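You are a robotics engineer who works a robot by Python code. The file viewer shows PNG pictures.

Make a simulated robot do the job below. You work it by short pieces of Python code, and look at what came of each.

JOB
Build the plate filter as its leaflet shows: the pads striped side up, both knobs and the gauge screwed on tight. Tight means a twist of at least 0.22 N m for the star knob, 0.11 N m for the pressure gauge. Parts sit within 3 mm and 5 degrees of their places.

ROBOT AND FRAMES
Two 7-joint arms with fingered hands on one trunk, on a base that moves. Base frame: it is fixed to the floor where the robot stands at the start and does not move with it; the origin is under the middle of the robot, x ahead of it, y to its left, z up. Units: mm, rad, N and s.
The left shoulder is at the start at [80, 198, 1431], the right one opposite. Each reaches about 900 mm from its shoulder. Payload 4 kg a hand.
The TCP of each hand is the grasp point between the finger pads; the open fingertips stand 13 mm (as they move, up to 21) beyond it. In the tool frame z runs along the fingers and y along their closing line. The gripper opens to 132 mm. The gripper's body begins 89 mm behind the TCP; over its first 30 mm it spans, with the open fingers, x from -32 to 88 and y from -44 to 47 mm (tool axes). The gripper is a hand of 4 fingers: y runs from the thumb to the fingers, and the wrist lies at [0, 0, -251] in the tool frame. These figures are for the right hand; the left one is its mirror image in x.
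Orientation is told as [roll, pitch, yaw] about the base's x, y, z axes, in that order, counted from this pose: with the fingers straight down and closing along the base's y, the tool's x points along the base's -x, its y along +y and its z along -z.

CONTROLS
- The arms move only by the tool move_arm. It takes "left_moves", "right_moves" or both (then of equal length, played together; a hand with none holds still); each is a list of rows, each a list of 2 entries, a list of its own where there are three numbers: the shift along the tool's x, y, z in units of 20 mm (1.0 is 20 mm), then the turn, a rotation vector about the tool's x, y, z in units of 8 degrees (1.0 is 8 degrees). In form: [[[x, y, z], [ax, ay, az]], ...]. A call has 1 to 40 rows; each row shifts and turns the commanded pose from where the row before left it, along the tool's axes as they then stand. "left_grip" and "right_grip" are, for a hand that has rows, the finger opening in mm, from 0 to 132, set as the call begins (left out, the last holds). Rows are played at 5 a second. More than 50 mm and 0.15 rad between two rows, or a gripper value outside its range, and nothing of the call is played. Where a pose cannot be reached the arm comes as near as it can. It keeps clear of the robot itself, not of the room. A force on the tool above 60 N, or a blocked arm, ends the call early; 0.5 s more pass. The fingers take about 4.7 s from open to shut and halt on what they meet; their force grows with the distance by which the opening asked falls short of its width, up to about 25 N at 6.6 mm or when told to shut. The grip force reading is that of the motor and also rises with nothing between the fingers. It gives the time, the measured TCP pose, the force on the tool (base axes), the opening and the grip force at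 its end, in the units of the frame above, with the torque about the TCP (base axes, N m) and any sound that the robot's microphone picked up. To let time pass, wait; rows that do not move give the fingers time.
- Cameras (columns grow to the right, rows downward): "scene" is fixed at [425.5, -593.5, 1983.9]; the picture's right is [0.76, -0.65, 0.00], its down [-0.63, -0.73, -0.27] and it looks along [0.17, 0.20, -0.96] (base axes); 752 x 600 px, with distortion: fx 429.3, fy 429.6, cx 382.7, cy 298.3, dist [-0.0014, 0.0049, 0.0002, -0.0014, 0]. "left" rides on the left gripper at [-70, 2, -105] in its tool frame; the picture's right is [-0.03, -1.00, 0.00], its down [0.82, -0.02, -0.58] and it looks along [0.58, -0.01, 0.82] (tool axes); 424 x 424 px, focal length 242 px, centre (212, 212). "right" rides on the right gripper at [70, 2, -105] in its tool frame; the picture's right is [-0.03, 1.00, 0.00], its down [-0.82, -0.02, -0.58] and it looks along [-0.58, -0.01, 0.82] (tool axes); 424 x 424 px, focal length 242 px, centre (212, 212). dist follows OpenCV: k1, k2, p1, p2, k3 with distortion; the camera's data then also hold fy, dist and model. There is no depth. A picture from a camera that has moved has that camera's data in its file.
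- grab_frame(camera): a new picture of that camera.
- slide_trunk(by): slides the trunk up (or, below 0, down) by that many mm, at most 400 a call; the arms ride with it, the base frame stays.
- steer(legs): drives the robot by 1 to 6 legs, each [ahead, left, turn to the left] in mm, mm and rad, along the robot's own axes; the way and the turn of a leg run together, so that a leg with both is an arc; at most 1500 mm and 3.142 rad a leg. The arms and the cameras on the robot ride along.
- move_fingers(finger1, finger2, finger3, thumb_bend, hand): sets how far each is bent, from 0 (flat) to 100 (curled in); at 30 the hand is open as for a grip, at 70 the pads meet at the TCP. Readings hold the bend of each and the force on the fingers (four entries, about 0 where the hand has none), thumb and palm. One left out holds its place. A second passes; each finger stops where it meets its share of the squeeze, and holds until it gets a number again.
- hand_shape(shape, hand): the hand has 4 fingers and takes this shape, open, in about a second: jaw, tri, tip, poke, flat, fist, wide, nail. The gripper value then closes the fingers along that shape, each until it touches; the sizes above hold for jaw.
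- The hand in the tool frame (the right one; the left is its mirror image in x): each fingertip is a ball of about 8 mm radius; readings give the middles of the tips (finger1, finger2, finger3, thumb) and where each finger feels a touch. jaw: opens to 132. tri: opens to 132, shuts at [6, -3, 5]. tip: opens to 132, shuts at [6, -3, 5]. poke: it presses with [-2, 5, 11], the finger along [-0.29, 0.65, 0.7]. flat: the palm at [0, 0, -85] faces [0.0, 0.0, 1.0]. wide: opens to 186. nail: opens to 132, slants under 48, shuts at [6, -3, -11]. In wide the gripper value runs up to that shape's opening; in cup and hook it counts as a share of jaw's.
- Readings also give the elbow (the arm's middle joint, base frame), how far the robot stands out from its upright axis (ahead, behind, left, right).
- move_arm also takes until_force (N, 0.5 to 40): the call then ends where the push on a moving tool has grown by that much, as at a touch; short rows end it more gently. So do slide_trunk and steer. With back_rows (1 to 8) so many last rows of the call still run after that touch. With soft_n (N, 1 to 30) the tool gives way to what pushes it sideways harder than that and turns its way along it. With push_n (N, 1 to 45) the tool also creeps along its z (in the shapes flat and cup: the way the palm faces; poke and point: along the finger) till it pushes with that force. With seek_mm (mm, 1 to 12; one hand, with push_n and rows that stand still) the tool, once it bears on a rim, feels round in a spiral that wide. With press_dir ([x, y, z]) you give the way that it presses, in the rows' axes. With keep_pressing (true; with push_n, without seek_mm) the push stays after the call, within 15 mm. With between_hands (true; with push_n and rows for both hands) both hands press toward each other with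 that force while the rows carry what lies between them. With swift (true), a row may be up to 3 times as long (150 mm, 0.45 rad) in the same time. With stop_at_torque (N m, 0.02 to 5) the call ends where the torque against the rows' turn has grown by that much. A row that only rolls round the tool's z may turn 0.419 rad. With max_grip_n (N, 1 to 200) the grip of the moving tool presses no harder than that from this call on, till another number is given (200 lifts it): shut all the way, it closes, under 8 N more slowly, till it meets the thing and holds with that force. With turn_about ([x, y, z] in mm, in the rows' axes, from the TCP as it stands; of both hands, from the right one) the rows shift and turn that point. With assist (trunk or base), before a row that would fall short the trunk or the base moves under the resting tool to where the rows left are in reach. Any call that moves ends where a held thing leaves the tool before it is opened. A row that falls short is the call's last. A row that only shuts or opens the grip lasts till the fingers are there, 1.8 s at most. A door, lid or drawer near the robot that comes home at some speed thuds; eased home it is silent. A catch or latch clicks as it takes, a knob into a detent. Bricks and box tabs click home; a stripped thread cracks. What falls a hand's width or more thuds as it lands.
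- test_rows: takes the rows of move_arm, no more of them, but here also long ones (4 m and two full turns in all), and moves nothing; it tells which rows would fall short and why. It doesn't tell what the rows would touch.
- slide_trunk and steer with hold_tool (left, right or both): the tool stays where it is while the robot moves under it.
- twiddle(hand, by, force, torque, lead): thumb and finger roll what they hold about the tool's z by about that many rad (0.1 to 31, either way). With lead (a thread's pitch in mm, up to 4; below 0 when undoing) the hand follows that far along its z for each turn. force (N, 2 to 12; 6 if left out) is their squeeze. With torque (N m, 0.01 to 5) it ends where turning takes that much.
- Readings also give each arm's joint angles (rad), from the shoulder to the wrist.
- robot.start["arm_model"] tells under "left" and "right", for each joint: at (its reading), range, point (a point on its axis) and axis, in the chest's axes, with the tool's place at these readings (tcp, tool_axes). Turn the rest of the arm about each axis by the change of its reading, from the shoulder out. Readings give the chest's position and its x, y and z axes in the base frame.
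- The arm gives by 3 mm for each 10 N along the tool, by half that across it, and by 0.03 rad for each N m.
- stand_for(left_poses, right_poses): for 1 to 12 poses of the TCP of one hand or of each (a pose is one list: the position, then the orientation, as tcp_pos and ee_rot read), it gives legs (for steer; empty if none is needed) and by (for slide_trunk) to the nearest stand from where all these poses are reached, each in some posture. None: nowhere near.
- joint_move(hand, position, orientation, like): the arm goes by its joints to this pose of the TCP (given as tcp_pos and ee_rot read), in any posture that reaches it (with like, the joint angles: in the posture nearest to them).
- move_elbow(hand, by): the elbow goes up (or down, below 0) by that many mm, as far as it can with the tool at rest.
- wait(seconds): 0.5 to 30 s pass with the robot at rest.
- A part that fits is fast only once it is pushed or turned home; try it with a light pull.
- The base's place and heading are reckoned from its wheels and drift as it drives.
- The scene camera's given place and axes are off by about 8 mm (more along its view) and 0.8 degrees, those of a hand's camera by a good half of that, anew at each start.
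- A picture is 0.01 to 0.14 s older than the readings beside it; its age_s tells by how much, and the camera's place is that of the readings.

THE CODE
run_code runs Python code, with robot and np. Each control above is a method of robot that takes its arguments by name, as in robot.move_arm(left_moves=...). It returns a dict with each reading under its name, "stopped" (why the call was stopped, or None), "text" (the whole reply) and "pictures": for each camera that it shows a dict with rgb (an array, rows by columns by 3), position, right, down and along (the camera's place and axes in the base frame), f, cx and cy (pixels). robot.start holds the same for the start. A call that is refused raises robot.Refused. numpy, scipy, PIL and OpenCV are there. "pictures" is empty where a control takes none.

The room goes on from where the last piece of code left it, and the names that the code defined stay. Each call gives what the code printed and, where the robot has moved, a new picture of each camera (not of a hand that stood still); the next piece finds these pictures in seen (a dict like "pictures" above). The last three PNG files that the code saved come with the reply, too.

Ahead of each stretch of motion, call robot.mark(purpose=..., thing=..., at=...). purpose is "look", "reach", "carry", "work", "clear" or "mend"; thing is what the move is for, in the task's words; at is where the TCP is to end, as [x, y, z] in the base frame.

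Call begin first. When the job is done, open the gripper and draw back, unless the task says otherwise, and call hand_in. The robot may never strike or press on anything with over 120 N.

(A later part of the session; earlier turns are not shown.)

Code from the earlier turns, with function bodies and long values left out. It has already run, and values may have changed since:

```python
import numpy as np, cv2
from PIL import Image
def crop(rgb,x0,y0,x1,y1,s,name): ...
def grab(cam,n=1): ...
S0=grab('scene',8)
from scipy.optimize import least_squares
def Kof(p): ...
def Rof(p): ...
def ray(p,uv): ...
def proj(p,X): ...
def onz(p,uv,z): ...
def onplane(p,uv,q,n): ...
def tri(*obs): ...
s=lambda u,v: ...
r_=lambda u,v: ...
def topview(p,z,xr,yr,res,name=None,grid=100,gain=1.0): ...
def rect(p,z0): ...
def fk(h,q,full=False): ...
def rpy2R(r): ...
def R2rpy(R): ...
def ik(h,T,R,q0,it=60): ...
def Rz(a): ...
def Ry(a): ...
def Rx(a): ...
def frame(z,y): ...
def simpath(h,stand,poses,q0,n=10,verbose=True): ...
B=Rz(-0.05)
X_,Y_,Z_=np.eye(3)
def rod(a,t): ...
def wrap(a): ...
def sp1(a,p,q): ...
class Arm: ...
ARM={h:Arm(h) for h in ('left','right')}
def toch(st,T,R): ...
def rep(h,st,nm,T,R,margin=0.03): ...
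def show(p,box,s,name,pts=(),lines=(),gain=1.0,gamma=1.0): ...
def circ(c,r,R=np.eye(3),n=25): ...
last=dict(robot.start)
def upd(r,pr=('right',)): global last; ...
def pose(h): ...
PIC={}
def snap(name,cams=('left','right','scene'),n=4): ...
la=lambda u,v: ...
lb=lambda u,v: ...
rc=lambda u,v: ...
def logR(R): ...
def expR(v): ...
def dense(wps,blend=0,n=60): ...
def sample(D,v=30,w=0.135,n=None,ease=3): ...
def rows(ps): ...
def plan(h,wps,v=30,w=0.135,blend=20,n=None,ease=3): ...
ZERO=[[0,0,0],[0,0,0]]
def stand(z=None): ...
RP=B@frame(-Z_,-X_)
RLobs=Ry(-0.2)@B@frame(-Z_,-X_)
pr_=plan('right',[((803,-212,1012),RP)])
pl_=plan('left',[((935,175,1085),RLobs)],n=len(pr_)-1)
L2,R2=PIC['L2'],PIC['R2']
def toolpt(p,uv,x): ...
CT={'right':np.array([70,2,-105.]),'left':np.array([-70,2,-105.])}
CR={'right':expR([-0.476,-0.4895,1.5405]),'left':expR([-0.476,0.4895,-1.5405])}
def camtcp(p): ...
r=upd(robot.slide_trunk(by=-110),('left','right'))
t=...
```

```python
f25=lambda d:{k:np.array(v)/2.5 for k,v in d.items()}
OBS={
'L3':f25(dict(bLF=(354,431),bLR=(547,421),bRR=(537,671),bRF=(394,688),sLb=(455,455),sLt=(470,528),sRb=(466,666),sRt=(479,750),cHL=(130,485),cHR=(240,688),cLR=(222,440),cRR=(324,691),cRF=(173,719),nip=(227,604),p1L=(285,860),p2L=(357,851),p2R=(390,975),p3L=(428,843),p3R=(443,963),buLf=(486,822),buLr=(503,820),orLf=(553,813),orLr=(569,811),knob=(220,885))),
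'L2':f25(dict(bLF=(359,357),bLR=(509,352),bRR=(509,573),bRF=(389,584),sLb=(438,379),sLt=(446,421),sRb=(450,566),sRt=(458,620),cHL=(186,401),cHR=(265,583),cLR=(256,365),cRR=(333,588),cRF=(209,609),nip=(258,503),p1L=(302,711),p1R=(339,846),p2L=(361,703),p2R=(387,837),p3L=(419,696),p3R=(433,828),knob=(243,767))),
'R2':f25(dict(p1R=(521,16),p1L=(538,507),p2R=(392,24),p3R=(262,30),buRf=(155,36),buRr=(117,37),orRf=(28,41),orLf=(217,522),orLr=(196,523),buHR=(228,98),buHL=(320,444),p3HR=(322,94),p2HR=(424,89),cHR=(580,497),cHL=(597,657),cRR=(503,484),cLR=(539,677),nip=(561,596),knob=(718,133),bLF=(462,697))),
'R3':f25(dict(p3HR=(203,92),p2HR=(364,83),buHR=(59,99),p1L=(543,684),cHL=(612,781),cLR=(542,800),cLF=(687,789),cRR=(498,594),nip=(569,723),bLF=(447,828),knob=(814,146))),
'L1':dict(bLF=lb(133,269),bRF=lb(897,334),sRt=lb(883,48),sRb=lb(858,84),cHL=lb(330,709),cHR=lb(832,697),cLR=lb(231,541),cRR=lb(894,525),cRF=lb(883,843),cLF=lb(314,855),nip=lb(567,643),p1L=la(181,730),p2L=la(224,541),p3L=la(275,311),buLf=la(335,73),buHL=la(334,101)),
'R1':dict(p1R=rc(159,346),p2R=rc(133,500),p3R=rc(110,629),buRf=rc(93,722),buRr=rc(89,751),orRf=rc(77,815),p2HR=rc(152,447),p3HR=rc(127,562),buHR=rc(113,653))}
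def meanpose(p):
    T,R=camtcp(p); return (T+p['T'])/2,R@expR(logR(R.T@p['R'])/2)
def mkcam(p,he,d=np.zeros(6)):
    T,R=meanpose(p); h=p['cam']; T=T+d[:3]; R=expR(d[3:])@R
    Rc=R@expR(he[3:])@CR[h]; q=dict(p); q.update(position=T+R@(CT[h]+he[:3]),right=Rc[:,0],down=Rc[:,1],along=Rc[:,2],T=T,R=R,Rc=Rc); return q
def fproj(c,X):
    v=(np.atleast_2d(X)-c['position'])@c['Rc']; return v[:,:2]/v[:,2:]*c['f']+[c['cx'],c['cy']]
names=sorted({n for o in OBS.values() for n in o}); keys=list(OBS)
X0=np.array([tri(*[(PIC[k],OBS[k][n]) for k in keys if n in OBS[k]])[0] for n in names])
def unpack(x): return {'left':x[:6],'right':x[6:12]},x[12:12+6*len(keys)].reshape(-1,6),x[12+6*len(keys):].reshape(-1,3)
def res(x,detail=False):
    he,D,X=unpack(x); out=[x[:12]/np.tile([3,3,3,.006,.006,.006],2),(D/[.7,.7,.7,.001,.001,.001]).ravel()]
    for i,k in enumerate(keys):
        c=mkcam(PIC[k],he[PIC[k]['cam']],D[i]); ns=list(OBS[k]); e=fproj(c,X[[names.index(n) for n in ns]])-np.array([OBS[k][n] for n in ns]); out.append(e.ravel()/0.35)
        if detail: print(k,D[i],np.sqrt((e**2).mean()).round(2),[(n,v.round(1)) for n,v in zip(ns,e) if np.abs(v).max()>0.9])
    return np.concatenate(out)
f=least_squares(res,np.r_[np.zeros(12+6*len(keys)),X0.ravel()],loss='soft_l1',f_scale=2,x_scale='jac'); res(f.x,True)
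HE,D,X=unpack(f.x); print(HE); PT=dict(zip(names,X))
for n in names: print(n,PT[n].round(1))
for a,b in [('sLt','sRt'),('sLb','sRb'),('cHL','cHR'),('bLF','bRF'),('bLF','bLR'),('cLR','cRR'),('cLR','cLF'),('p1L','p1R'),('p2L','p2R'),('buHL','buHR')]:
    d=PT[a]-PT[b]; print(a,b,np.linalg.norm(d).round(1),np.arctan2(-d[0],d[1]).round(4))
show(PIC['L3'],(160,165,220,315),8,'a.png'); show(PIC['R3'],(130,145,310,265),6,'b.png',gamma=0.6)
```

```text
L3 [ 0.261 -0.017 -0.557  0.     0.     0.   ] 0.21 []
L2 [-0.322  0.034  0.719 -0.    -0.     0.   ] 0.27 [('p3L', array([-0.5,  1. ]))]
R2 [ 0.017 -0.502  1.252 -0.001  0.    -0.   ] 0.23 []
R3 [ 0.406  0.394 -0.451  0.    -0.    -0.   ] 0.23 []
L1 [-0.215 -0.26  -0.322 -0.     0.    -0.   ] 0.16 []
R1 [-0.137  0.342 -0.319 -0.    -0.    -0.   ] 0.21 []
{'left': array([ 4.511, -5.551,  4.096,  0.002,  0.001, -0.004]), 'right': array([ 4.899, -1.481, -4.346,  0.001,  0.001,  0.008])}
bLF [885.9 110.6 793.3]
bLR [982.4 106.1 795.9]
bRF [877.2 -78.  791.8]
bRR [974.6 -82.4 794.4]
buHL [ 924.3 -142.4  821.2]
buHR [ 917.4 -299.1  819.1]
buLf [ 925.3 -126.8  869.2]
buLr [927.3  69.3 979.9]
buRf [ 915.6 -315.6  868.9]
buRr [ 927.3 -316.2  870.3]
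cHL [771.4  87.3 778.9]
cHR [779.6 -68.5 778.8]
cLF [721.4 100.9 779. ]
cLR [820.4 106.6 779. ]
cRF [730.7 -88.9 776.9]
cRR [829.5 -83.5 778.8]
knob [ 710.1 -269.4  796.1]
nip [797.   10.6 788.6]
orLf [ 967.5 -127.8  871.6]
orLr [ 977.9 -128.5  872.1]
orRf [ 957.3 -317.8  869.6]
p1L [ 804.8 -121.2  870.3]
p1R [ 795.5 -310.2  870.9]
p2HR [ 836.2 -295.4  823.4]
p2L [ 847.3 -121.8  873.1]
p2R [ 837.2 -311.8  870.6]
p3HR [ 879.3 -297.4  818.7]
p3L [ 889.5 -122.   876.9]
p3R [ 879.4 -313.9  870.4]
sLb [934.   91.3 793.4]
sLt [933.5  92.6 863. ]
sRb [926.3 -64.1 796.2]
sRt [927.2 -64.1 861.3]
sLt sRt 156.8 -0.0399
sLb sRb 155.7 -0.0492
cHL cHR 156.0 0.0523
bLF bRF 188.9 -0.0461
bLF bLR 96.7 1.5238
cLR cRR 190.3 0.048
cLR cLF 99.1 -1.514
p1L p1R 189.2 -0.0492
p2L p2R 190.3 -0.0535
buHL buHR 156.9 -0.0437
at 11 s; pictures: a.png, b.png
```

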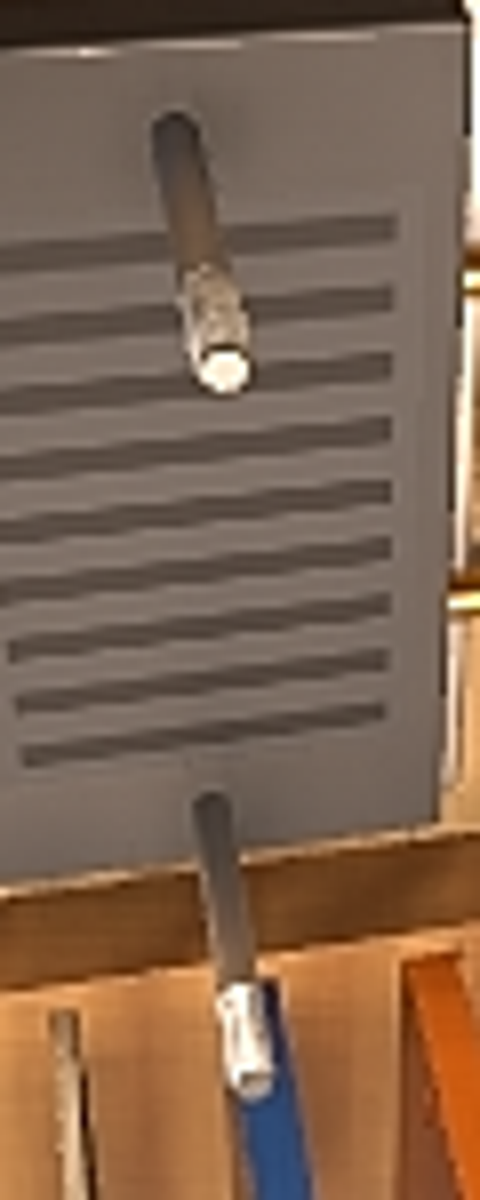

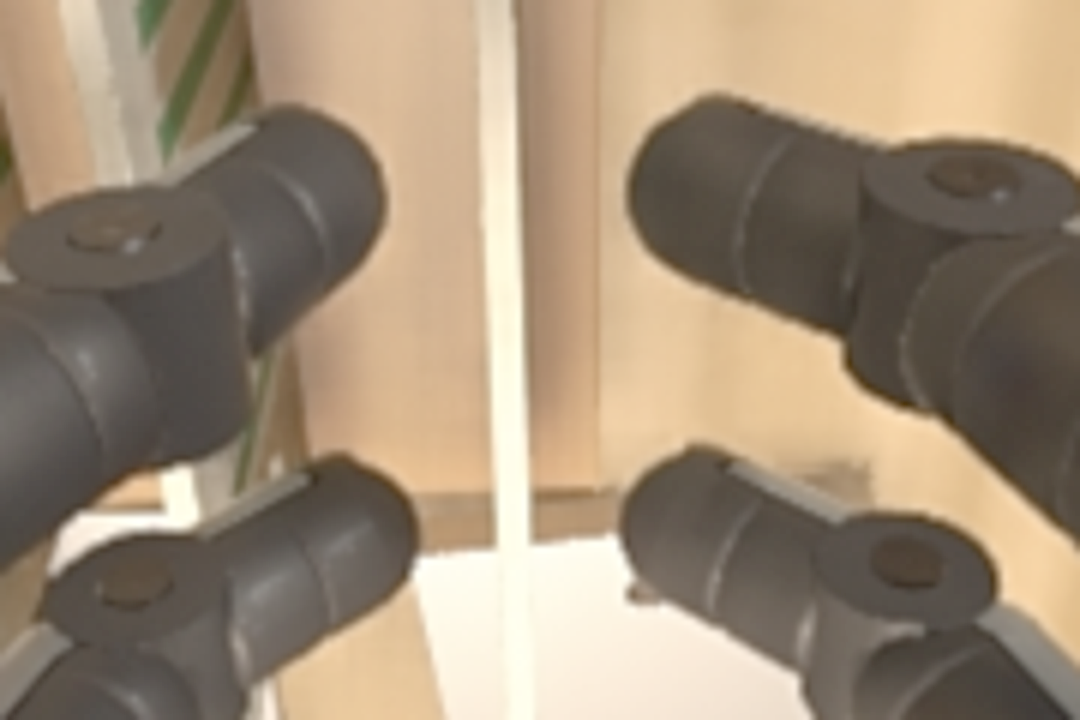

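```python
from scipy.ndimage import map_coordinates, gaussian_filter
def boxedges(c,R,hs,ns=(14,26,3)):
    P=[];D=[];E=[];e=0
    for a in range(3):
        b,d=(a+1)%3,(a+2)%3; n=ns[a]; t=(np.arange(n)+0.5)/n*2-1
        for sb in(-1,1):
            for sd in(-1,1):
                p=np.zeros((n,3));p[:,a]=t*hs[a];p[:,b]=sb*hs[b];p[:,d]=sd*hs[d];P.append(p@R.T+c);D.append(np.tile(R[:,a],(n,1)))
    return np.vstack(P),np.vstack(D)
def circedges(c,R,r,n=12):
    a=np.arange(n)*2*np.pi/n; return c+r*(np.outer(np.cos(a),R[:,0])+np.outer(np.sin(a),R[:,1])),-np.outer(np.sin(a),R[:,0])+np.outer(np.cos(a),R[:,1])
def cyledges(cam,a,b,r,n=10):
    d=(b-a)/np.linalg.norm(b-a); s_=np.cross(d,cam['position']-a); s_/=np.linalg.norm(s_); t=(np.arange(n)+0.5)/n
    p=a+np.outer(t,b-a); return np.vstack([p+r*s_,p-r*s_]),np.tile(d,(2*n,1))
def cat(l): return np.vstack([a for a,b in l]),np.vstack([b for a,b in l])
def plateedges(c,R,t,G):
    l=[boxedges(c,R,(G['W']/2,G['L']/2,t/2),(14,26,1))]
    for sy in(1,-1):
        for sz in(1,-1): l.append(circedges(c+R@[0,sy*G['hy'],sz*t/2],R,G['hr']))
    return cat(l)
def occl(cam,P,boxes):
    o=cam['position']; hid=np.zeros(len(P),bool)
    for c,R,hs in boxes:
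        hs=np.array(hs)-0.15; a=(P-c)@R; d=(o-P)@R; d[np.abs(d)<1e-9]=1e-9
        t1=(-hs-a)/d;t2=(hs-a)/d; tn=np.minimum(t1,t2).max(1);tf=np.maximum(t1,t2).min(1); hid|=(tn<tf)&(tf>0)&(tn<1)
    return hid
def polymask(polys,s=2.5):
    m=np.zeros((424,424),np.uint8)
    for p in polys: cv2.fillPoly(m,[np.int32(np.array(p)/s)],1)
    return cv2.dilate(m,np.ones((5,5),np.uint8))>0
MASK={'Lopen':polymask([[(0,385),(70,352),(120,365),(140,410),(100,470),(100,500),(60,560),(85,585),(115,530),(175,530),(197,570),(165,640),(172,660),(145,740),(200,1060),(0,1060)],[(1060,430),(970,415),(920,375),(870,390),(853,430),(890,490),(890,560),(820,540),(797,580),(820,660),(815,720),(740,1060),(1060,1060)]]),
'Ropen':polymask([[(0,690),(60,470),(130,425),(190,412),(222,455),(195,530),(200,560),(260,560),(272,600),(255,720),(340,1010),(770,1010),(845,690),(815,560),(860,540),(900,540),(858,440),(880,395),(940,390),(1030,440),(1060,530),(1060,1060),(0,1060)]]),
'R20':polymask([[(0,1000),(130,570),(215,540),(325,470),(335,440),(400,430),(440,402),(490,430),(480,480),(435,510),(430,565),(470,548),(503,580),(490,615),(430,645),(420,670),(350,760),(365,1000),(745,1000),(750,755),(655,645),(580,600),(590,555),(625,545),(740,580),(800,640),(795,605),(680,525),(675,500),(585,460),(590,415),(625,398),(780,430),(870,505),(970,545),(1060,780),(1060,1060),(0,1060)]])}
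def measure(cam,P,D,vis,rad=2.0,thr=5):
    uv=fproj(cam,P); t=fproj(cam,P+D*0.1)-uv; t/=np.linalg.norm(t,axis=1)[:,None]+1e-12; n=np.stack([-t[:,1],t[:,0]],1)
    H,W=cam['rgb'].shape[:2]; ok=vis&(uv>3).all(1)&(uv[:,0]<W-3)&(uv[:,1]<H-3)&((P-cam['position'])@cam['Rc'][:,2]>10)
    if cam.get('mask') is not None: ok&=~cam['mask'][np.clip(uv[:,1],0,H-1).astype(int),np.clip(uv[:,0],0,W-1).astype(int)]
    idx=np.where(ok)[0]
    if 'sm' not in cam: cam['sm']=[gaussian_filter(cam['rgb'][...,k].astype(float),0.5) for k in range(3)]
    ss=np.arange(-rad-0.5,rad+0.51,0.1); pr=0
    for dt in(-0.6,0,0.6):
        q=uv[idx,None]+ss[None,:,None]*n[idx,None]+dt*t[idx,None]-0.5
        pr=pr+np.stack([map_coordinates(cam['sm'][k],[q[...,1],q[...,0]],order=3,mode='nearest') for k in range(3)],-1)/3
    g=np.linalg.norm(pr[:,10:]-pr[:,:-10],axis=2); s2=ss[5:-5]
    pk=np.zeros_like(g,bool); pk[:,1:-1]=(g[:,1:-1]>=g[:,2:])&(g[:,1:-1]>g[:,:-2])&(g[:,1:-1]>thr)
    sc=np.where(pk,np.sqrt(g)*np.exp(-0.5*(s2/(rad*0.7))**2),0); j=sc.argmax(1); good=sc.max(1)>0
    idx=idx[good]; return idx,uv[idx]+s2[j[good],None]*n[idx],n[idx]
def drawfit(cam,P,meas,box=(0,0,424,424),s=2.5,name=None,gamma=1.0):
    im=show(cam,box,s,None,gamma=gamma); idx,m,n=meas; uv=fproj(cam,P[idx]); e=((uv-m)*n).sum(1)
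    for a,b in zip(uv,e): cv2.circle(im,(int((a[0]-box[0])*s*16-8),int((a[1]-box[1])*s*16-8)),20,(0,255,0) if abs(b)<0.5 else (255,0,0),-1,cv2.LINE_AA,4)
    if name: Image.fromarray(im).save(name)
    return im
G=dict(W=100,L=190,hy=78,hr=4,tp=3,tq=11.5,tc=10,bx=930,by=14,bz=794.5,ba=-0.047,bt=24,sh=67.5,sr=3,cx=775.5,cy=9,cz=778.6,ca=0.05,nx=22,nh=10)
for k,(x,y) in dict(p1=(800.1,-215.7),p2=(842.3,-217),p3=(884.4,-219),bu=(926.2,-221.3),og=(968,-223)).items():
    G.update({k+'x':x,k+'y':y,k+'z':820.3,k+'a':-0.049,k+'l':0.})
def rackpose(G,k): return np.array([G[k+'x'],G[k+'y'],G[k+'z']]),Rz(G[k+'a'])@Ry(np.pi/2+G[k+'l']),G['tp'] if k[0]=='p' else G['tq']
def studs(G): 
    R=Rz(G['ba']); c=np.array([G['bx'],G['by'],G['bz']]); return c+R@[0,G['hy'],0],c+R@[0,-G['hy'],0]
def world(G,cam,parts):
    l=[];bx=[];hs=lambda t:(G['W']/2,G['L']/2,t/2); R=Rz(G['ba']); c=np.array([G['bx'],G['by'],G['bz']-G['bt']/2])
    if 'base' in parts: l.append(boxedges(c,R,hs(G['bt']))); bx.append((c,R,hs(G['bt'])))
    if 'stud' in parts:
        for a in studs(G): l.append(cyledges(cam,a+[0,0,5],a+[0,0,G['sh']-3],G['sr']))
    if 'cover' in parts:
        c=np.array([G['cx'],G['cy'],G['cz']-G['tc']/2]);R=Rz(G['ca']); l.append(plateedges(c,R,G['tc'],G)); bx.append((c,R,hs(G['tc'])))
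    for k in ('p1','p2','p3','bu','og'):
        if k in parts:
            c,R,t=rackpose(G,k); l.append(plateedges(c,R,t,G)); bx.append((c,R,hs(t)))
            if k[0]!='p': bx.append((c+R@[-65,43 if k=='og' else -43,0],R,(16,17,6)))
    bx.append((np.array([884,-219,777.]),Rz(-0.049),(105,103,14)))
    return (*cat(l),bx)
def wpts(G):
    a,b=studs(G); return dict(sLb=a,sRb=b,sLt=a+[0,0,G['sh']],sRt=b+[0,0,G['sh']],nip=np.array([G['cx'],G['cy'],G['cz']+G['nh']])+Rz(G['ca'])@[G['nx'],0,0])
OBS['L3'].update(sLt=np.array([160+226/8,165+370/8]),sRt=np.array([160+254/8,165+1084/8]))
ALL=('base','stud','cover','p1','p2','p3','bu','og')
VIEW={k:dict(parts=ALL,d=D[i]) for i,k in enumerate(keys)}
for k,m in dict(L1='Lopen',L2='Lopen',L3='Lopen',R1='Ropen',R2='R20',R3='R20').items(): PIC[k]['mask']=MASK[m]
TIPOBS={'right':(np.array(PIC['R2']['st']['right_fingertips']),np.array([(249.2,176.2),(245,232),(188.3,233),(180,176.7)])),
 'left':(np.array([[-18,74,5],[18,74,5],[18,-74,5],[-18,-74,5]]),np.array([(80,405),(152,567),(842,580),(908,425)])/2.5)}
def bundle(iters=3,rads=(2.5,1.8,1.3),fixed=()):
    global HE
    gk=[k for k in G if k not in fixed]; vk=list(VIEW)
    sg=np.array([0.03 if k[-1] in 'al' and k!='L' else 5 for k in gk])
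    for rad in rads[-iters:]:
        ME={}
        for k in vk:
            c=mkcam(PIC[k],HE[PIC[k]['cam']],VIEW[k]['d']); P,Dd,bx=world(G,c,VIEW[k]['parts']); ME[k]=measure(c,P,Dd,~occl(c,P,bx+VIEW[k].get('occ',[])),rad)
        x0=np.r_[HE['left'],HE['right'],np.concatenate([VIEW[k]['d'] for k in vk]),[G[k] for k in gk]]; nv=12+6*len(vk)
        def rs(x,det=False):
            g={**G,**dict(zip(gk,x[nv:]))}; he={'left':x[:6],'right':x[6:12]}; Dv=x[12:nv].reshape(-1,6)
            out=[x[:12]/np.tile([3.5,3.5,3.5,.007,.007,.007],2),(Dv/[.7,.7,.7,.001,.001,.001]).ravel(),(x[nv:]-x0[nv:])/sg]
            for h,(X,uv) in TIPOBS.items():
                c=dict(position=CT[h]+he[h][:3],Rc=expR(he[h][3:])@CR[h],f=242.1,cx=212,cy=212); e=(fproj(c,X)-uv); out.append(e.ravel()/(2 if h=='right' else 3))
                if det: print(h,e.ravel().round(1))
            for i,k in enumerate(vk):
                c=mkcam(PIC[k],he[PIC[k]['cam']],Dv[i]); P,_,_=world(g,c,VIEW[k]['parts']); idx,m,n=ME[k]; e=((fproj(c,P[idx])-m)*n).sum(1)
                out.append(np.sign(e)*np.sqrt(np.log1p((e/0.35)**2))*0.35/0.6); w=wpts(g)
                e2=[fproj(c,w[a])[0]-OBS[k][a] for a in w if a in OBS.get(k,{})]
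                if e2: out.append(np.ravel(e2)/0.4)
                if det: print(k,len(e),np.median(np.abs(e)).round(2),Dv[i],np.ravel(e2).round(1))
            return np.concatenate(out)
        f=least_squares(rs,x0,x_scale='jac',max_nfev=8); x=f.x
        HE={'left':x[:6],'right':x[6:12]}; G.update(zip(gk,x[nv:]))
        for i,k in enumerate(vk): VIEW[k]['d']=x[12+6*i:18+6*i]; VIEW[k]['me']=ME[k]
    rs(x,True); print(HE); print({k:round(float(v),4 if abs(v)<1 else 2) for k,v in G.items()})
def vcam(k): return mkcam(PIC[k],HE[PIC[k]['cam']],VIEW[k]['d'] if k in VIEW else np.zeros(6))
import time; t0=time.time(); bundle(); print(time.time()-t0)
for k,nm in (('L3','a.png'),('R2','b.png')):
    c=vcam(k); drawfit(c,world(G,c,ALL)[0],VIEW[k]['me'],name=nm)
```

```text
right [ 0.4  1.5  0.3 -0.6  0.9 -1.  -1.1  1.5]
left [ 3.3  0.6  0.9 -1.2 -0.8 -1.1 -2.1  0.4]
L3 757 0.19 [ 0.165  0.3    0.124 -0.    -0.     0.   ] [-0.2 -0.   0.  -0.6 -0.3 -0.3 -0.  -0.   0.3 -0. ]
L2 780 0.2 [-0.451 -0.181  0.876 -0.    -0.    -0.   ] [-0.3  0.1 -0.  -0.5  0.1  0.2  0.2  0.6  0.1  0.1]
R2 506 0.12 [ 0.278 -0.48   0.062  0.     0.    -0.   ] [0.1 0.3]
R3 336 0.15 [ 0.281  0.09  -0.156 -0.     0.    -0.   ] [ 0.3 -0.2]
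L1 507 0.18 [-0.103 -0.159 -0.826  0.    -0.     0.   ] [-0.1 -0.3 -0.   0.8  0.3 -0. ]
R1 326 0.13 [-0.173  0.43  -0.058 -0.    -0.     0.   ] []
{'left': array([ 5.62 , -5.856,  8.032,  0.002, -0.003, -0.002]), 'right': array([ 3.905, -2.152, -0.237, -0.001,  0.003,  0.008])}
{'W': 99.16, 'L': 189.71, 'hy': 78.06, 'hr': 4.57, 'tp': 4.05, 'tq': 12.27, 'tc': 13.94, 'bx': 930.57, 'by': 13.86, 'bz': 790.32, 'ba': -0.0468, 'bt': 22.62, 'sh': 67.54, 'sr': 4.0, 'cx': 775.97, 'cy': 9.47, 'cz': 774.28, 'ca': 0.0514, 'nx': 21.42, 'nh': 9.59, 'p1x': 800.4, 'p1y': -215.03, 'p1z': 816.66, 'p1a': -0.0474, 'p1l': 0.0015, 'p2x': 842.64, 'p2y': -216.93, 'p2z': 816.52, 'p2a': -0.0469, 'p2l': -0.0051, 'p3x': 884.4, 'p3y': -218.89, 'p3z': 816.73, 'p3a': -0.0478, 'p3l': -0.0021, 'bux': 926.46, 'buy': -220.81, 'buz': 816.38, 'bua': -0.0471, 'bul': -0.0002, 'ogx': 968.5, 'ogy': -222.8, 'ogz': 816.34, 'oga': -0.0479, 'ogl': -0.0022}
27.389589309692383
at 11 s; pictures: a.png, b.png
```

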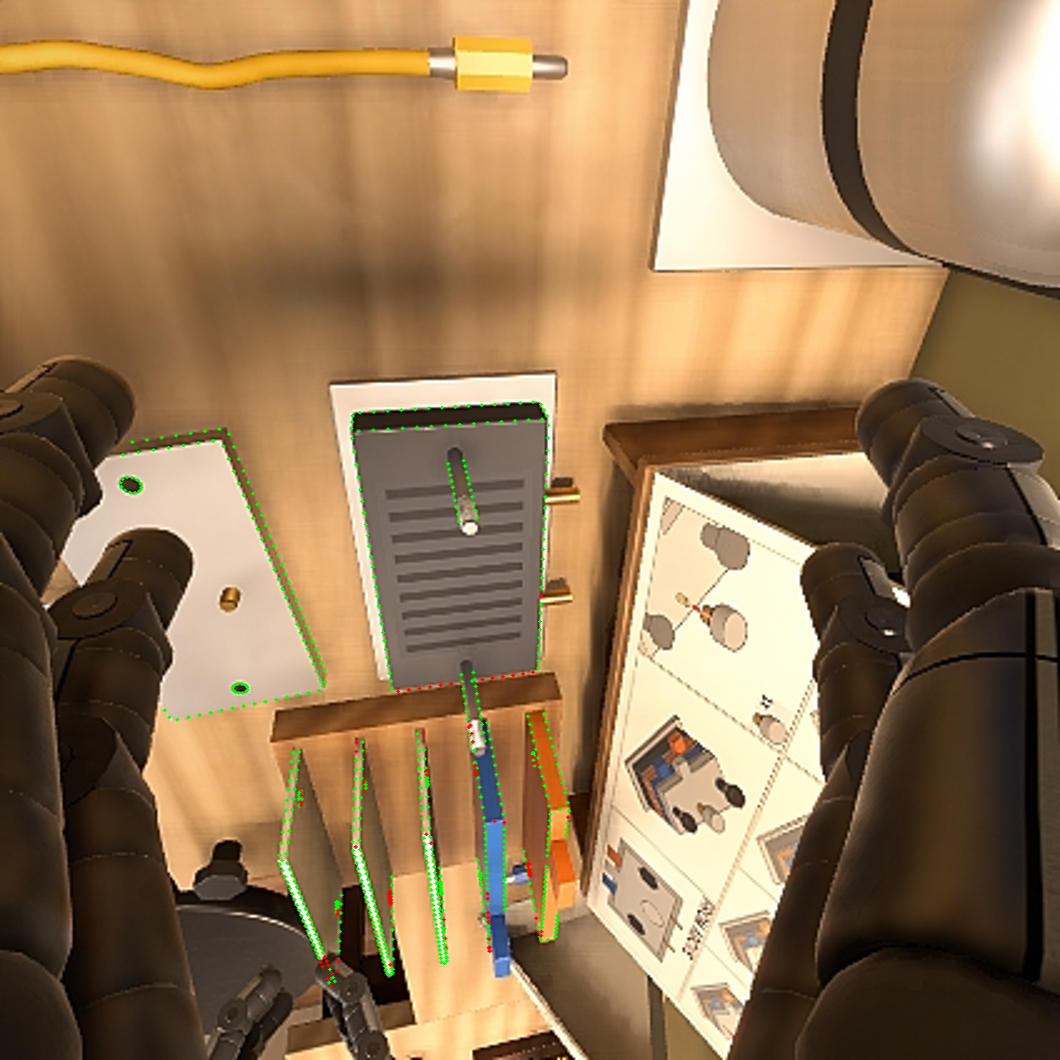

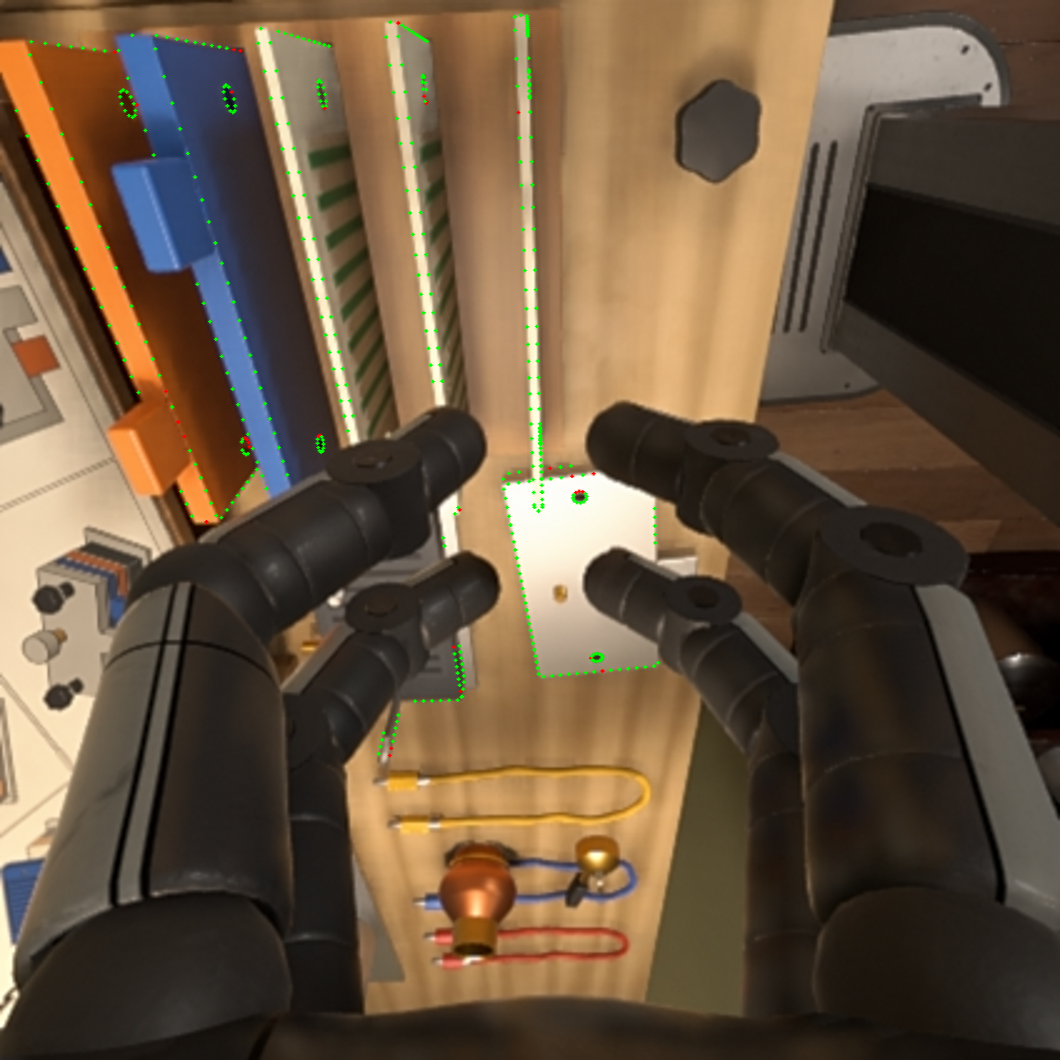

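```python
c=vcam('R2')
for uv,x in [((732,438),27),((702,598),-9),((890,540),29),((372,462),27),((377,607),-9)]: print(uv,toolpt(c,np.array(uv)/2.5,x))
EST={'right':(vcam('R3')['T'],vcam('R3')['R']),'left':(vcam('L3')['T'],vcam('L3')['R'])}
print(EST['right'][0],R2rpy(EST['right'][1]))
def plan(h,wps,v=30,w=0.135,blend=20,n=None,ease=3): return sample(dense([EST[h]]+list(wps),blend),v,w,n,ease)
def test(h,wps,**k): return robot.test_rows(**{h+'_moves':rows(plan(h,wps,**k))})['text']
def go(h,wps,purpose=None,thing=None,grip=None,v=30,w=0.135,blend=20,ease=3,still=0,check=True,**kw):
    ps=plan(h,wps,v,w,blend,None,ease); rw=rows(ps)+[ZERO]*still
    if check:
        t=robot.test_rows(**{h+'_moves':rw})['text']; assert t.startswith('every row'),t
    if purpose: robot.mark(purpose=purpose,thing=thing,at=[round(float(a),1) for a in ps[-1][0]])
    a={h+'_moves':rw,**kw}
    if grip is not None: a[h+'_grip']=grip
    r=upd(robot.move_arm(**a),(h,)); T,R=pose(h); d=T-ps[-1][0]
    print('  rows',len(rw),'reading - aim',d,logR(R@ps[-1][1].T))
    EST[h]=ps[-1] if (r['stopped'] is None and np.linalg.norm(d)<5) else (T,R)
    return r
def grip(h,g,n=1,**kw):
    r=upd(robot.move_arm(**{h+'_moves':[ZERO]*n,h+'_grip':g},**kw),(h,)); print('  tips',r[h+'_fingertips']); return r
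B=Rz(-0.0472); RP=B@frame(-Z_,-X_)
go('right',[((800.4,-215.0,856),RP)],'reach','filter pad',grip=14,v=14,until_force=8)
```

```text
(732, 438) [ 27.     32.28  -12.952]
(702, 598) [ -9.     31.98  -12.618]
(890, 540) [ 29.     42.357 -45.374]
(372, 462) [ 27.    -27.624 -17.678]
(377, 607) [ -9.    -34.254 -12.892]
[ 798.974 -213.257  904.161] [ 0.001 -0.002  1.518]
t 13.0 stopped: None
  right pos [800.8, -214.7, 855.2] rot [-0.004, 0.006, 1.527] F [0.1, 0.7, 0.3] M [0.02, 0.0, -0.02] gap 15.1 gf 0.1 ff [0.1, 0.0, 0.0, 0.0, 0.0, 0.0] q [-0.326, -0.771, 1.121, 1.501, 2.267, 2.34, -0.501]
   right joints allow a turn about the tool's z of: [3.84, -2.618]
   chest position: [458.1, -103.8, 1322.8]
  rows 7 reading - aim [ 0.4  0.3 -0.8] [-0.006 -0.004  0.003]
at 13 s; pictures: scene, right
```

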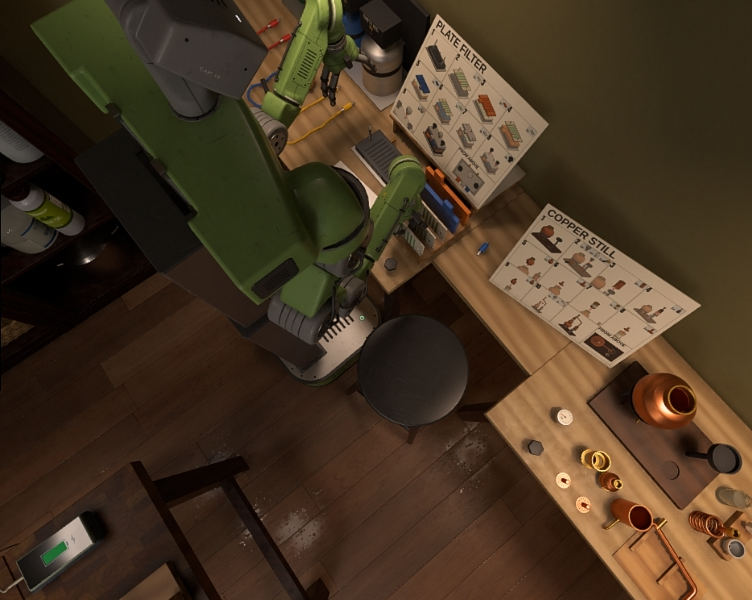

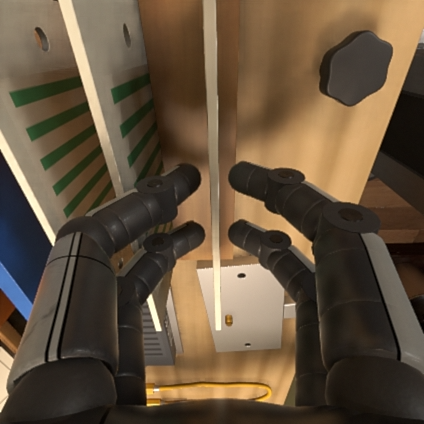

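```python
r=grip('right',0,2)
snap('4',('left','right'))
show(PIC['L4'],(60,280,260,424),5,'a.png',gamma=0.7)
PLp=B@frame(X_,Z_); PLq=B@frame(X_,-Z_)
BC=np.array([G['bx'],G['by'],0])
def pathcheck(h,ps,margin=0.02,st=None,pr=True):
    st=st or stand(); q=np.array(last[h+'_joint angles']); ok=True
    for T,R in ps:
        so=ARM[h].sols(*toch(st,T,R),margin,np.radians(np.arange(-90,60,1.5)))
        if not so: print('  none at',T.round()); ok=False; continue
        w=np.array([1,1,.7,.7,1,1,1]); q2=min((x[1] for x in so),key=lambda a:np.linalg.norm((a-q)*w))
        if pr: print('  ',T.round(),q2.round(2),'jump',np.abs(q2-q).max().round(2),len(so))
        q=q2
    return ok
def boxdist(P,c,R,hs):
    q=np.abs((P-c)@R)-hs; return np.linalg.norm(np.maximum(q,0),axis=1)+np.minimum(q.max(1),0)
def handballs(h,gap):
    m=1 if h=='right' else -1; o=[]; t=gap/2+8
    for sx in(18,-18):
        for sy in(1,-1):
            ch=np.array([[sx,sy*t,5,8],[sx,sy*(t+15-gap*0.12),-13,10],[sx,sy*(38+gap*0.17),-45,12],[sx,sy*35,-92,12]])
            for a,b in zip(ch[:-1],ch[1:]): o+=[a+(b-a)*u for u in(0,.33,.67,1)]
    o+=[[x,y,z,12] for x in(-20,0,20) for y in(-33,0,35) for z in(-100,-115,-130)]+[[m*72,2,-108,20],[0,0,-170,36],[0,0,-215,48],[0,0,-251,60]]
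    return np.array(o,float)
INRACK=['p2','p3','bu','og']; COVER=True; STACK=0
def obstacles():
    o={'table':(np.array([930,250,735.3]),B,np.array([245,580,25])),'rack':(np.array([884,-219,774.]),B,np.array([105,103,15])),
       'base':(np.array([G['bx'],G['by'],775.3+STACK/2]),B,np.array([50,95,15+STACK/2])),'knob':(np.array([710,-269,777.]),B,np.array([20,20,17])),
       'leaflet':(np.array([1113,-112,953.]),B@Ry(0.513),np.array([3,216,156]))}
    for n,a in zip('LR',studs(G)): o['stud'+n]=(a+[0,0,34],B,np.array([4,4,34]))
    if COVER:
        o['cover']=(np.array([G['cx'],G['cy'],G['cz']-7]),Rz(G['ca']),np.array([50,95,7])); o['nip']=(wpts(G)['nip']-[0,0,5],B,np.array([5,5,5]))
    for k in INRACK:
        c,R,t=rackpose(G,k); o[k]=(c,R,np.array([49.6,95,t/2]))
        if k[0]!='p': o[k+'tab']=(c+R@[-65,43 if k=='og' else -43,0],R,np.array([16,17,6]))
    T,R=EST['left']; o['lefthand']=(T+R@[-27,0,-62],R,np.array([62,84,76])); o['leftwrist']=(T+R@[0,0,-225],R,np.array([60,60,90]))
    return o
def platepts(t,dz):
    return np.array([[x,y,dz+z,0] for x in np.linspace(-95,95,39) for y in(-t/2,t/2) for z in np.linspace(-49.6,49.6,21)])
def clear(h,ps,gap,held=None,show_=60):
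    Ts,Rs=dense(ps); ob=obstacles(); out={}
    for nm,bl in (('hand',handballs(h,gap)),('held',held)):
        if bl is None: continue
        for i in range(0,len(Ts),3):
            Pw=bl[:,:3]@Rs[i].T+Ts[i]
            for k,b in ob.items():
                if h=='left' and k.startswith('left'): continue
                d=(boxdist(Pw,*b)-bl[:,3]).min()
                if d<out.get((nm,k),(show_,))[0]: out[(nm,k)]=(round(d,1),Ts[i].round())
    for k,v in out.items(): print('  clear',k,v)
dz=856-816.6
HOV=BC+B@[-dz,0,868]
mid=lambda a,b:B@Ry(-a)@Rz(b)@frame(-Z_,-X_)
for d in (1,-1):
    ps=plan('right',[((800.4,-215,900),RP),((785,-190,965),mid(0.45,d*0.05)),((820,-100,985),mid(1.0,d*np.pi/2)),((880,0,905),mid(np.pi/2,d*np.pi)),(HOV,PLp)])
    print(d,robot.test_rows(right_moves=rows(ps))['text'][:300])
    if d==1: pathcheck('right',ps); clear('right',ps[3:],4,platepts(4,dz))
```

```text
t 14.4 stopped: None
  right pos [800.8, -214.7, 855.3] rot [-0.004, 0.006, 1.527] F [0.0, -0.5, 0.5] M [-0.01, 0.05, 0.01] gap 1.9 gf 24.9 ff [21.6, 21.8, 21.5, 0.0, 21.8, 0.0] q [-0.326, -0.771, 1.119, 1.501, 2.267, 2.34, -0.501]
   right joints allow a turn about the tool's z of: [3.84, -2.618]
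   chest position: [458.0, -103.8, 1322.8]
  tips [[19.0, 7.2, 4.1], [-17.8, 6.7, 3.9], [-17.7, -6.7, 4.1], [17.9, -7.2, 4.0]]
1 every row is in reach
right fingertips at the last pose, as now bent (base frame): [[897.0, 35.0, 874.0], [895.0, -1.0, 874.0], [895.0, -1.0, 860.0], [897.0, 35.0, 860.0]]
   [ 800. -215.  856.] [-0.31 -0.78  1.14  1.49  2.27  2.34 -0.51] jump 0.02 32
   [ 800. -215.  863.] [-0.31 -0.82  1.2   1.46  2.27  2.34 -0.51] jump 0.06 30
   [ 800. -215.  879.] [-0.31 -0.85  1.28  1.45  2.24  2.39 -0.54] jump 0.08 26
   [ 799. -212.  905.] [-0.34 -0.93  1.35  1.5   2.21  2.4  -0.53] jump 0.08 22
   [ 794. -205.  926.] [-0.43 -0.98  1.26  1.72  2.19  2.33 -0.43] jump 0.21 24
   [ 790. -198.  945.] [-0.55 -1.01  1.17  1.89  2.16  2.25 -0.31] jump 0.18 26
   [ 786. -190.  962.] [-0.69 -1.04  1.1   2.01  2.09  2.17 -0.2 ] jump 0.14 26
   [ 788. -182.  967.] [-0.79 -1.07  1.15  1.97  2.02  2.13 -0.21] jump 0.1 28
   [ 791. -174.  968.] [-0.86 -1.09  1.2   1.92  1.96  2.12 -0.25] jump 0.07 28
   [ 794. -167.  970.] [-0.93 -1.1   1.23  1.86  1.9   2.1  -0.31] jump 0.07 28
   [ 797. -160.  972.] [-0.98 -1.1   1.26  1.81  1.85  2.08 -0.36] jump 0.06 28
   [ 800. -152.  973.] [-1.04 -1.1   1.28  1.77  1.8   2.06 -0.42] jump 0.06 30
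   [ 803. -145.  975.] [-1.08 -1.11  1.3   1.73  1.76  2.03 -0.48] jump 0.06 30
   [ 805. -137.  977.] [-1.12 -1.11  1.31  1.69  1.73  2.   -0.54] jump 0.06 30
   [ 808. -130.  978.] [-1.16 -1.11  1.32  1.66  1.7   1.96 -0.61] jump 0.06 30
   [ 811. -123.  980.] [-1.19 -1.12  1.33  1.63  1.68  1.92 -0.67] jump 0.06 30
   [ 814. -115.  982.] [-1.21 -1.12  1.34  1.6   1.67  1.86 -0.73] jump 0.06 30
   [ 817. -108.  983.] [-1.23 -1.09  1.28  1.62  1.65  1.83 -0.82] jump 0.09 28
   [ 820. -100.  984.] [-1.24 -1.09  1.29  1.59  1.64  1.78 -0.89] jump 0.07 21
   [825. -92. 979.] [-1.26 -1.07  1.34  1.47  1.59  1.77 -0.95] jump 0.12 16
   [830. -84. 972.] [-1.28 -1.03  1.37  1.35  1.53  1.77 -1.01] jump 0.13 16
   [834. -76. 966.] [-1.29 -0.99  1.39  1.23  1.48  1.78 -1.08] jump 0.12 19
   [839. -68. 960.] [-1.3  -0.93  1.4   1.11  1.42  1.78 -1.14] jump 0.11 26
   [844. -60. 953.] [-1.31 -0.87  1.39  1.01  1.37  1.77 -1.21] jump 0.1 27
   [849. -52. 947.] [-1.32 -0.81  1.37  0.92  1.32  1.76 -1.27] jump 0.1 30
   [853. -44. 940.] [-1.32 -0.75  1.35  0.83  1.27  1.75 -1.32] jump 0.09 34
   [858. -36. 934.] [-1.32 -0.69  1.32  0.75  1.22  1.73 -1.38] jump 0.08 38
   [863. -28. 928.] [-1.31 -0.63  1.28  0.67  1.17  1.71 -1.43] jump 0.07 38
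   [868. -20. 921.] [-1.31 -0.57  1.24  0.6   1.12  1.69 -1.48] jump 0.07 38
   [873. -12. 915.] [-1.3  -0.52  1.2   0.53  1.07  1.66 -1.53] jump 0.07 36
   [877.  -4. 908.] [-1.29 -0.47  1.16  0.47  1.02  1.63 -1.58] jump 0.06 36
   [885.   7. 889.] [-1.27 -0.35  1.07  0.36  0.97  1.61 -1.55] jump 0.12 30
   [889.  13. 874.] [-1.27 -0.26  0.95  0.36  0.96  1.61 -1.52] jump 0.12 28
   [891.  16. 868.] [-1.26 -0.22  0.93  0.32  0.96  1.61 -1.5 ] jump 0.04 26
  clear ('hand', 'p2') (np.float64(38.9), array([ 799., -212.,  905.]))
  clear ('hand', 'studR') (np.float64(54.1), array([887.,  10., 880.]))
  clear ('hand', 'base') (np.float64(39.5), array([891.,  15., 869.]))
  clear ('hand', 'nip') (np.float64(38.3), array([891.,  15., 869.]))
  clear ('hand', 'cover') (np.float64(45.3), array([891.,  15., 869.]))
  clear ('hand', 'studL') (np.float64(56.3), array([891.,  15., 869.]))
  clear ('hand', 'table') (np.float64(53.9), array([891.,  15., 869.]))
  clear ('held', 'table') (np.float64(55.9), array([ 799., -212.,  905.]))
  clear ('held', 'rack') (np.float64(27.2), array([ 799., -212.,  905.]))
  clear ('held', 'cover') (np.float64(53.6), array([ 799., -212.,  905.]))
  clear ('held', 'p2') (np.float64(0.8), array([841., -65., 957.]))
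  clear ('held', 'p3') (np.float64(-1.9), array([847., -55., 949.]))
  clear ('held', 'butab') (np.float64(54.0), array([ 797., -159.,  972.]))
  clear ('held', 'bu') (np.float64(2.2), array([859., -35., 933.]))
  clear ('held', 'studR') (np.float64(8.7), array([891.,  15., 869.]))
  clear ('held', 'og') (np.float64(30.4), array([869., -18., 919.]))
  clear ('held', 'ogtab') (np.float64(47.4), array([867., -22., 923.]))
  clear ('held', 'studL') (np.float64(8.7), array([891.,  15., 869.]))
-1 right hand would fall short: row 24, 25, 26, 27, 28, 29, 30, 31, 32, 33 (row 24: joint 7 at its end (1 is at the shoulder); short by 7.0 mm and 0.087 rad; another posture of the arm reaches the last pose; with assist the robot looks for a place from which the rows are in reach)
right fingertips at t
at 14 s; pictures: scene, right, a.png
```

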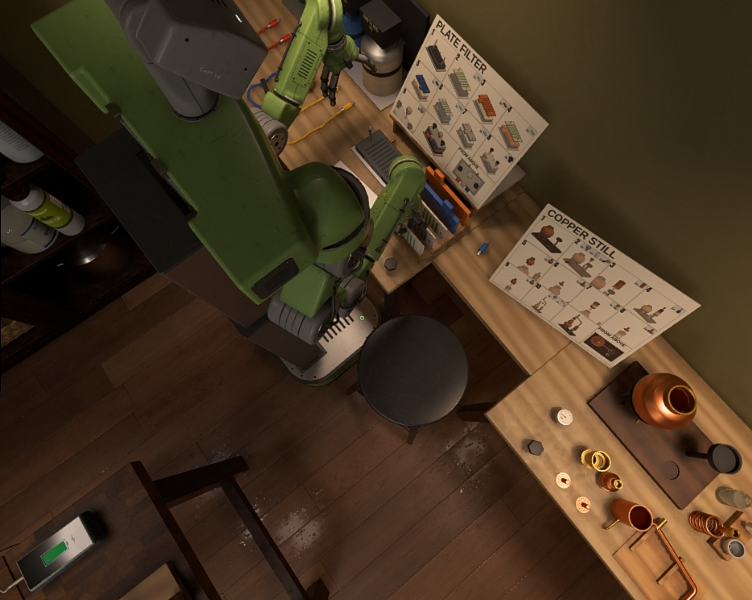

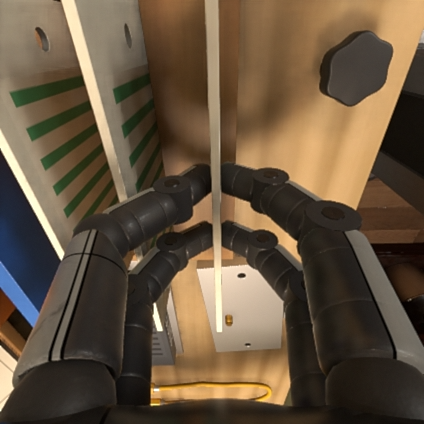

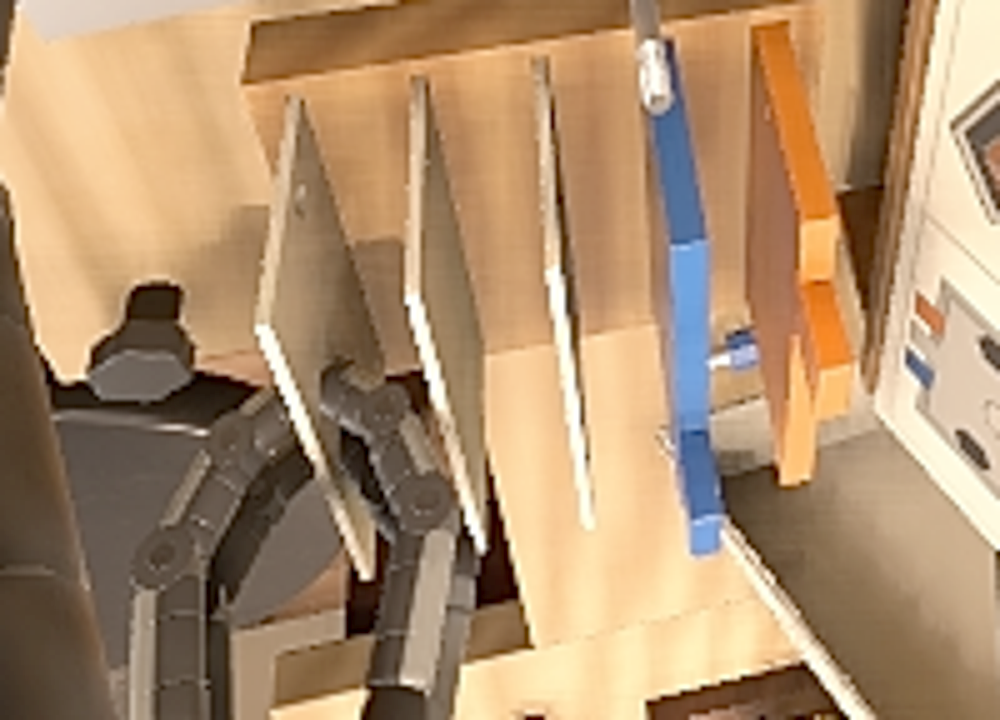

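```python
for W in ([((800.4,-215,900),RP),((788,-170,945),mid(0.4,0.0)),((815,-55,985),mid(1.05,np.pi/2)),((850,0,955),mid(1.42,0.82*np.pi)),((886,14,900),PLp),(HOV,PLp)],
          [((800.4,-215,902),RP),((792,-160,940),mid(0.35,0.0)),((812,-40,985),mid(1.0,np.pi/2)),((855,8,960),mid(1.42,0.85*np.pi)),((889,16,900),PLp),(HOV,PLp)]):
    ps=plan('right',W,blend=12)
    print(len(ps),robot.test_rows(right_moves=rows(ps))['text'][:200])
    pathcheck('right',ps,pr=False); clear('right',ps[3:],4,platepts(4,dz),45)
print([p[0].round() for p in ps[:6]])
print(onplane(vcam('L3'),(60+243/5,280+85/5),PT['p1L']+B@[0,7,0],B[:,1]),onz(vcam('L3'),(60+251/5,280+22/5),760.3))
```

```text
34 every row is in reach
right fingertips at the last pose, as now bent (base frame): [[897.0, 35.0, 874.0], [896.0, -1.0, 874.0], [896.0, -1.0, 860.0], [897.0, 35.0, 860.0]]
  clear ('hand', 'p2') (np.float64(38.2), array([ 799., -210.,  905.]))
  clear ('hand', 'base') (np.float64(38.4), array([891.,  16., 868.]))
  clear ('hand', 'nip') (np.float64(37.3), array([891.,  16., 868.]))
  clear ('hand', 'cover') (np.float64(44.4), array([891.,  16., 868.]))
  clear ('held', 'rack') (np.float64(26.6), array([ 799., -210.,  905.]))
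  clear ('held', 'p2') (np.float64(10.6), array([ 790., -162.,  948.]))
  clear ('held', 'p3') (np.float64(39.5), array([837., -20., 966.]))
  clear ('held', 'studR') (np.float64(7.7), array([891.,  16., 868.]))
  clear ('held', 'bu') (np.float64(43.4), array([844.,  -9., 960.]))
  clear ('held', 'lefthand') (np.float64(42.6), array([874.,   9., 918.]))
  clear ('held', 'studL') (np.float64(7.7), array([891.,  16., 868.]))
  clear ('held', 'og') (np.float64(44.5), array([891.,  16., 871.]))
34 right hand would fall short: row 23, 24, 25, 26, 27, 28, 29, 30, 31, 32, 33 (row 23: the arm would meet the other arm; short by 8.0 mm and 0.14 rad; another posture of the arm reaches the last pose; w
  clear ('hand', 'p2') (np.float64(37.6), array([ 800., -210.,  904.]))
  clear ('hand', 'base') (np.float64(40.5), array([891.,  16., 870.]))
  clear ('hand', 'nip') (np.float64(39.5), array([891.,  16., 870.]))
  clear ('held', 'rack') (np.float64(26.4), array([ 800., -210.,  904.]))
  clear ('held', 'p2') (np.float64(6.1), array([ 794., -150.,  944.]))
  clear ('held', 'p3') (np.float64(35.6), array([ 796., -135.,  949.]))
  clear ('held', 'studR') (np.float64(9.9), array([891.,  16., 870.]))
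  clear ('held', 'lefthand') (np.float64(37.9), array([875.,  13., 925.]))
  clear ('held', 'studL') (np.float64(9.9), array([891.,  16., 870.]))
  clear ('held', 'bu') (np.float64(44.7), array([891.,  16., 870.]))
  clear ('held', 'og') (np.float64(44.7), array([891.,  16., 870.]))
[array([ 800., -215.,  856.]), array([ 800., -215.,  863.]), array([ 800., -215.,  879.]), array([ 800., -210.,  904.]), array([ 797., -190.,  920.]), array([ 793., -169.,  934.])]
[ 789.418 -113.498  785.376] [ 789.298 -111.129  760.3  ]
at 14 s; pictures: scene
```

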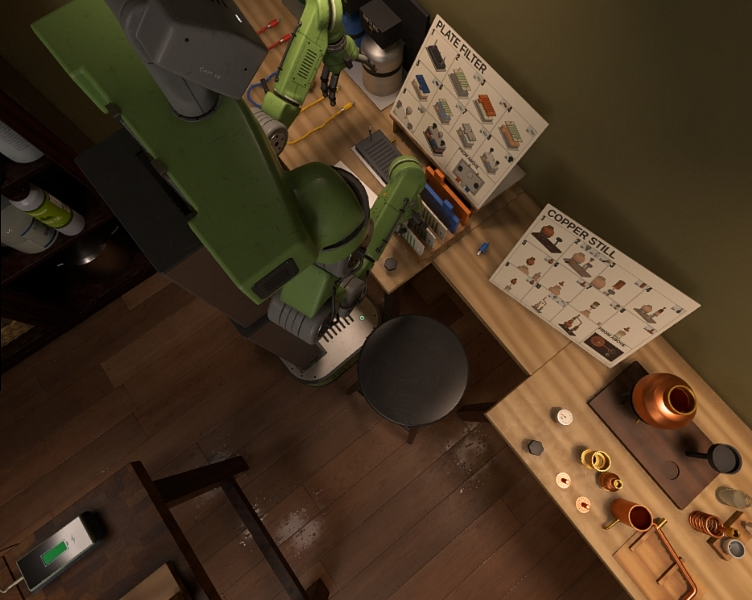

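```python
HOV=BC+B@[-dz,0,873]
r=go('right',[((800.4,-215,892),RP)],'carry','filter pad',v=14,ease=2,until_force=10)
assert r['stopped'] is None
W=[((799,-212,905),RP),((784,-170,948),mid(0.38,0.0)),((815,-55,985),Rz(0.12)@mid(1.05,np.pi/2)),((850,0,955),Rz(0.12)@mid(1.42,0.82*np.pi)),((886,14,903),PLp),(HOV,PLp)]
ps=plan('right',W,blend=12); clear('right',ps,4,platepts(4,dz),40); print(test('right',W,blend=12)[:200])
```

```text
t 16.3 stopped: None
  right pos [801.7, -213.3, 891.8] rot [-0.006, 0.006, 1.527] F [-0.2, 0.4, -0.5] M [-0.02, 0.02, -0.01] gap 1.9 gf 24.8 ff [21.6, 22.1, 21.8, 0.0, 21.8, 0.0] q [-0.326, -0.829, 1.26, 1.489, 2.168, 2.475, -0.599]
   right joints allow a turn about the tool's z of: [3.84, -2.618]
   chest position: [458.0, -103.8, 1322.8]
  rows 5 reading - aim [ 1.3  1.7 -0.2] [-0.006 -0.006  0.003]
  clear ('hand', 'p2') (np.float64(28.2), array([ 800., -215.,  892.]))
  clear ('held', 'rack') (np.float64(14.0), array([ 800., -215.,  892.]))
  clear ('held', 'p2') (np.float64(14.9), array([ 793., -136.,  959.]))
  clear ('held', 'studR') (np.float64(12.7), array([891.,  16., 873.]))
  clear ('held', 'studL') (np.float64(12.7), array([891.,  16., 873.]))
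every row is in reach
right fingertips at the last pose, as now bent (base frame): [[897.0, 35.0, 879.0], [896.0, -1.0, 879.0], [896.0, -1.0, 865.0], [897.0, 35.0, 866.0]]
at 16 s; pictures: scene, right
```

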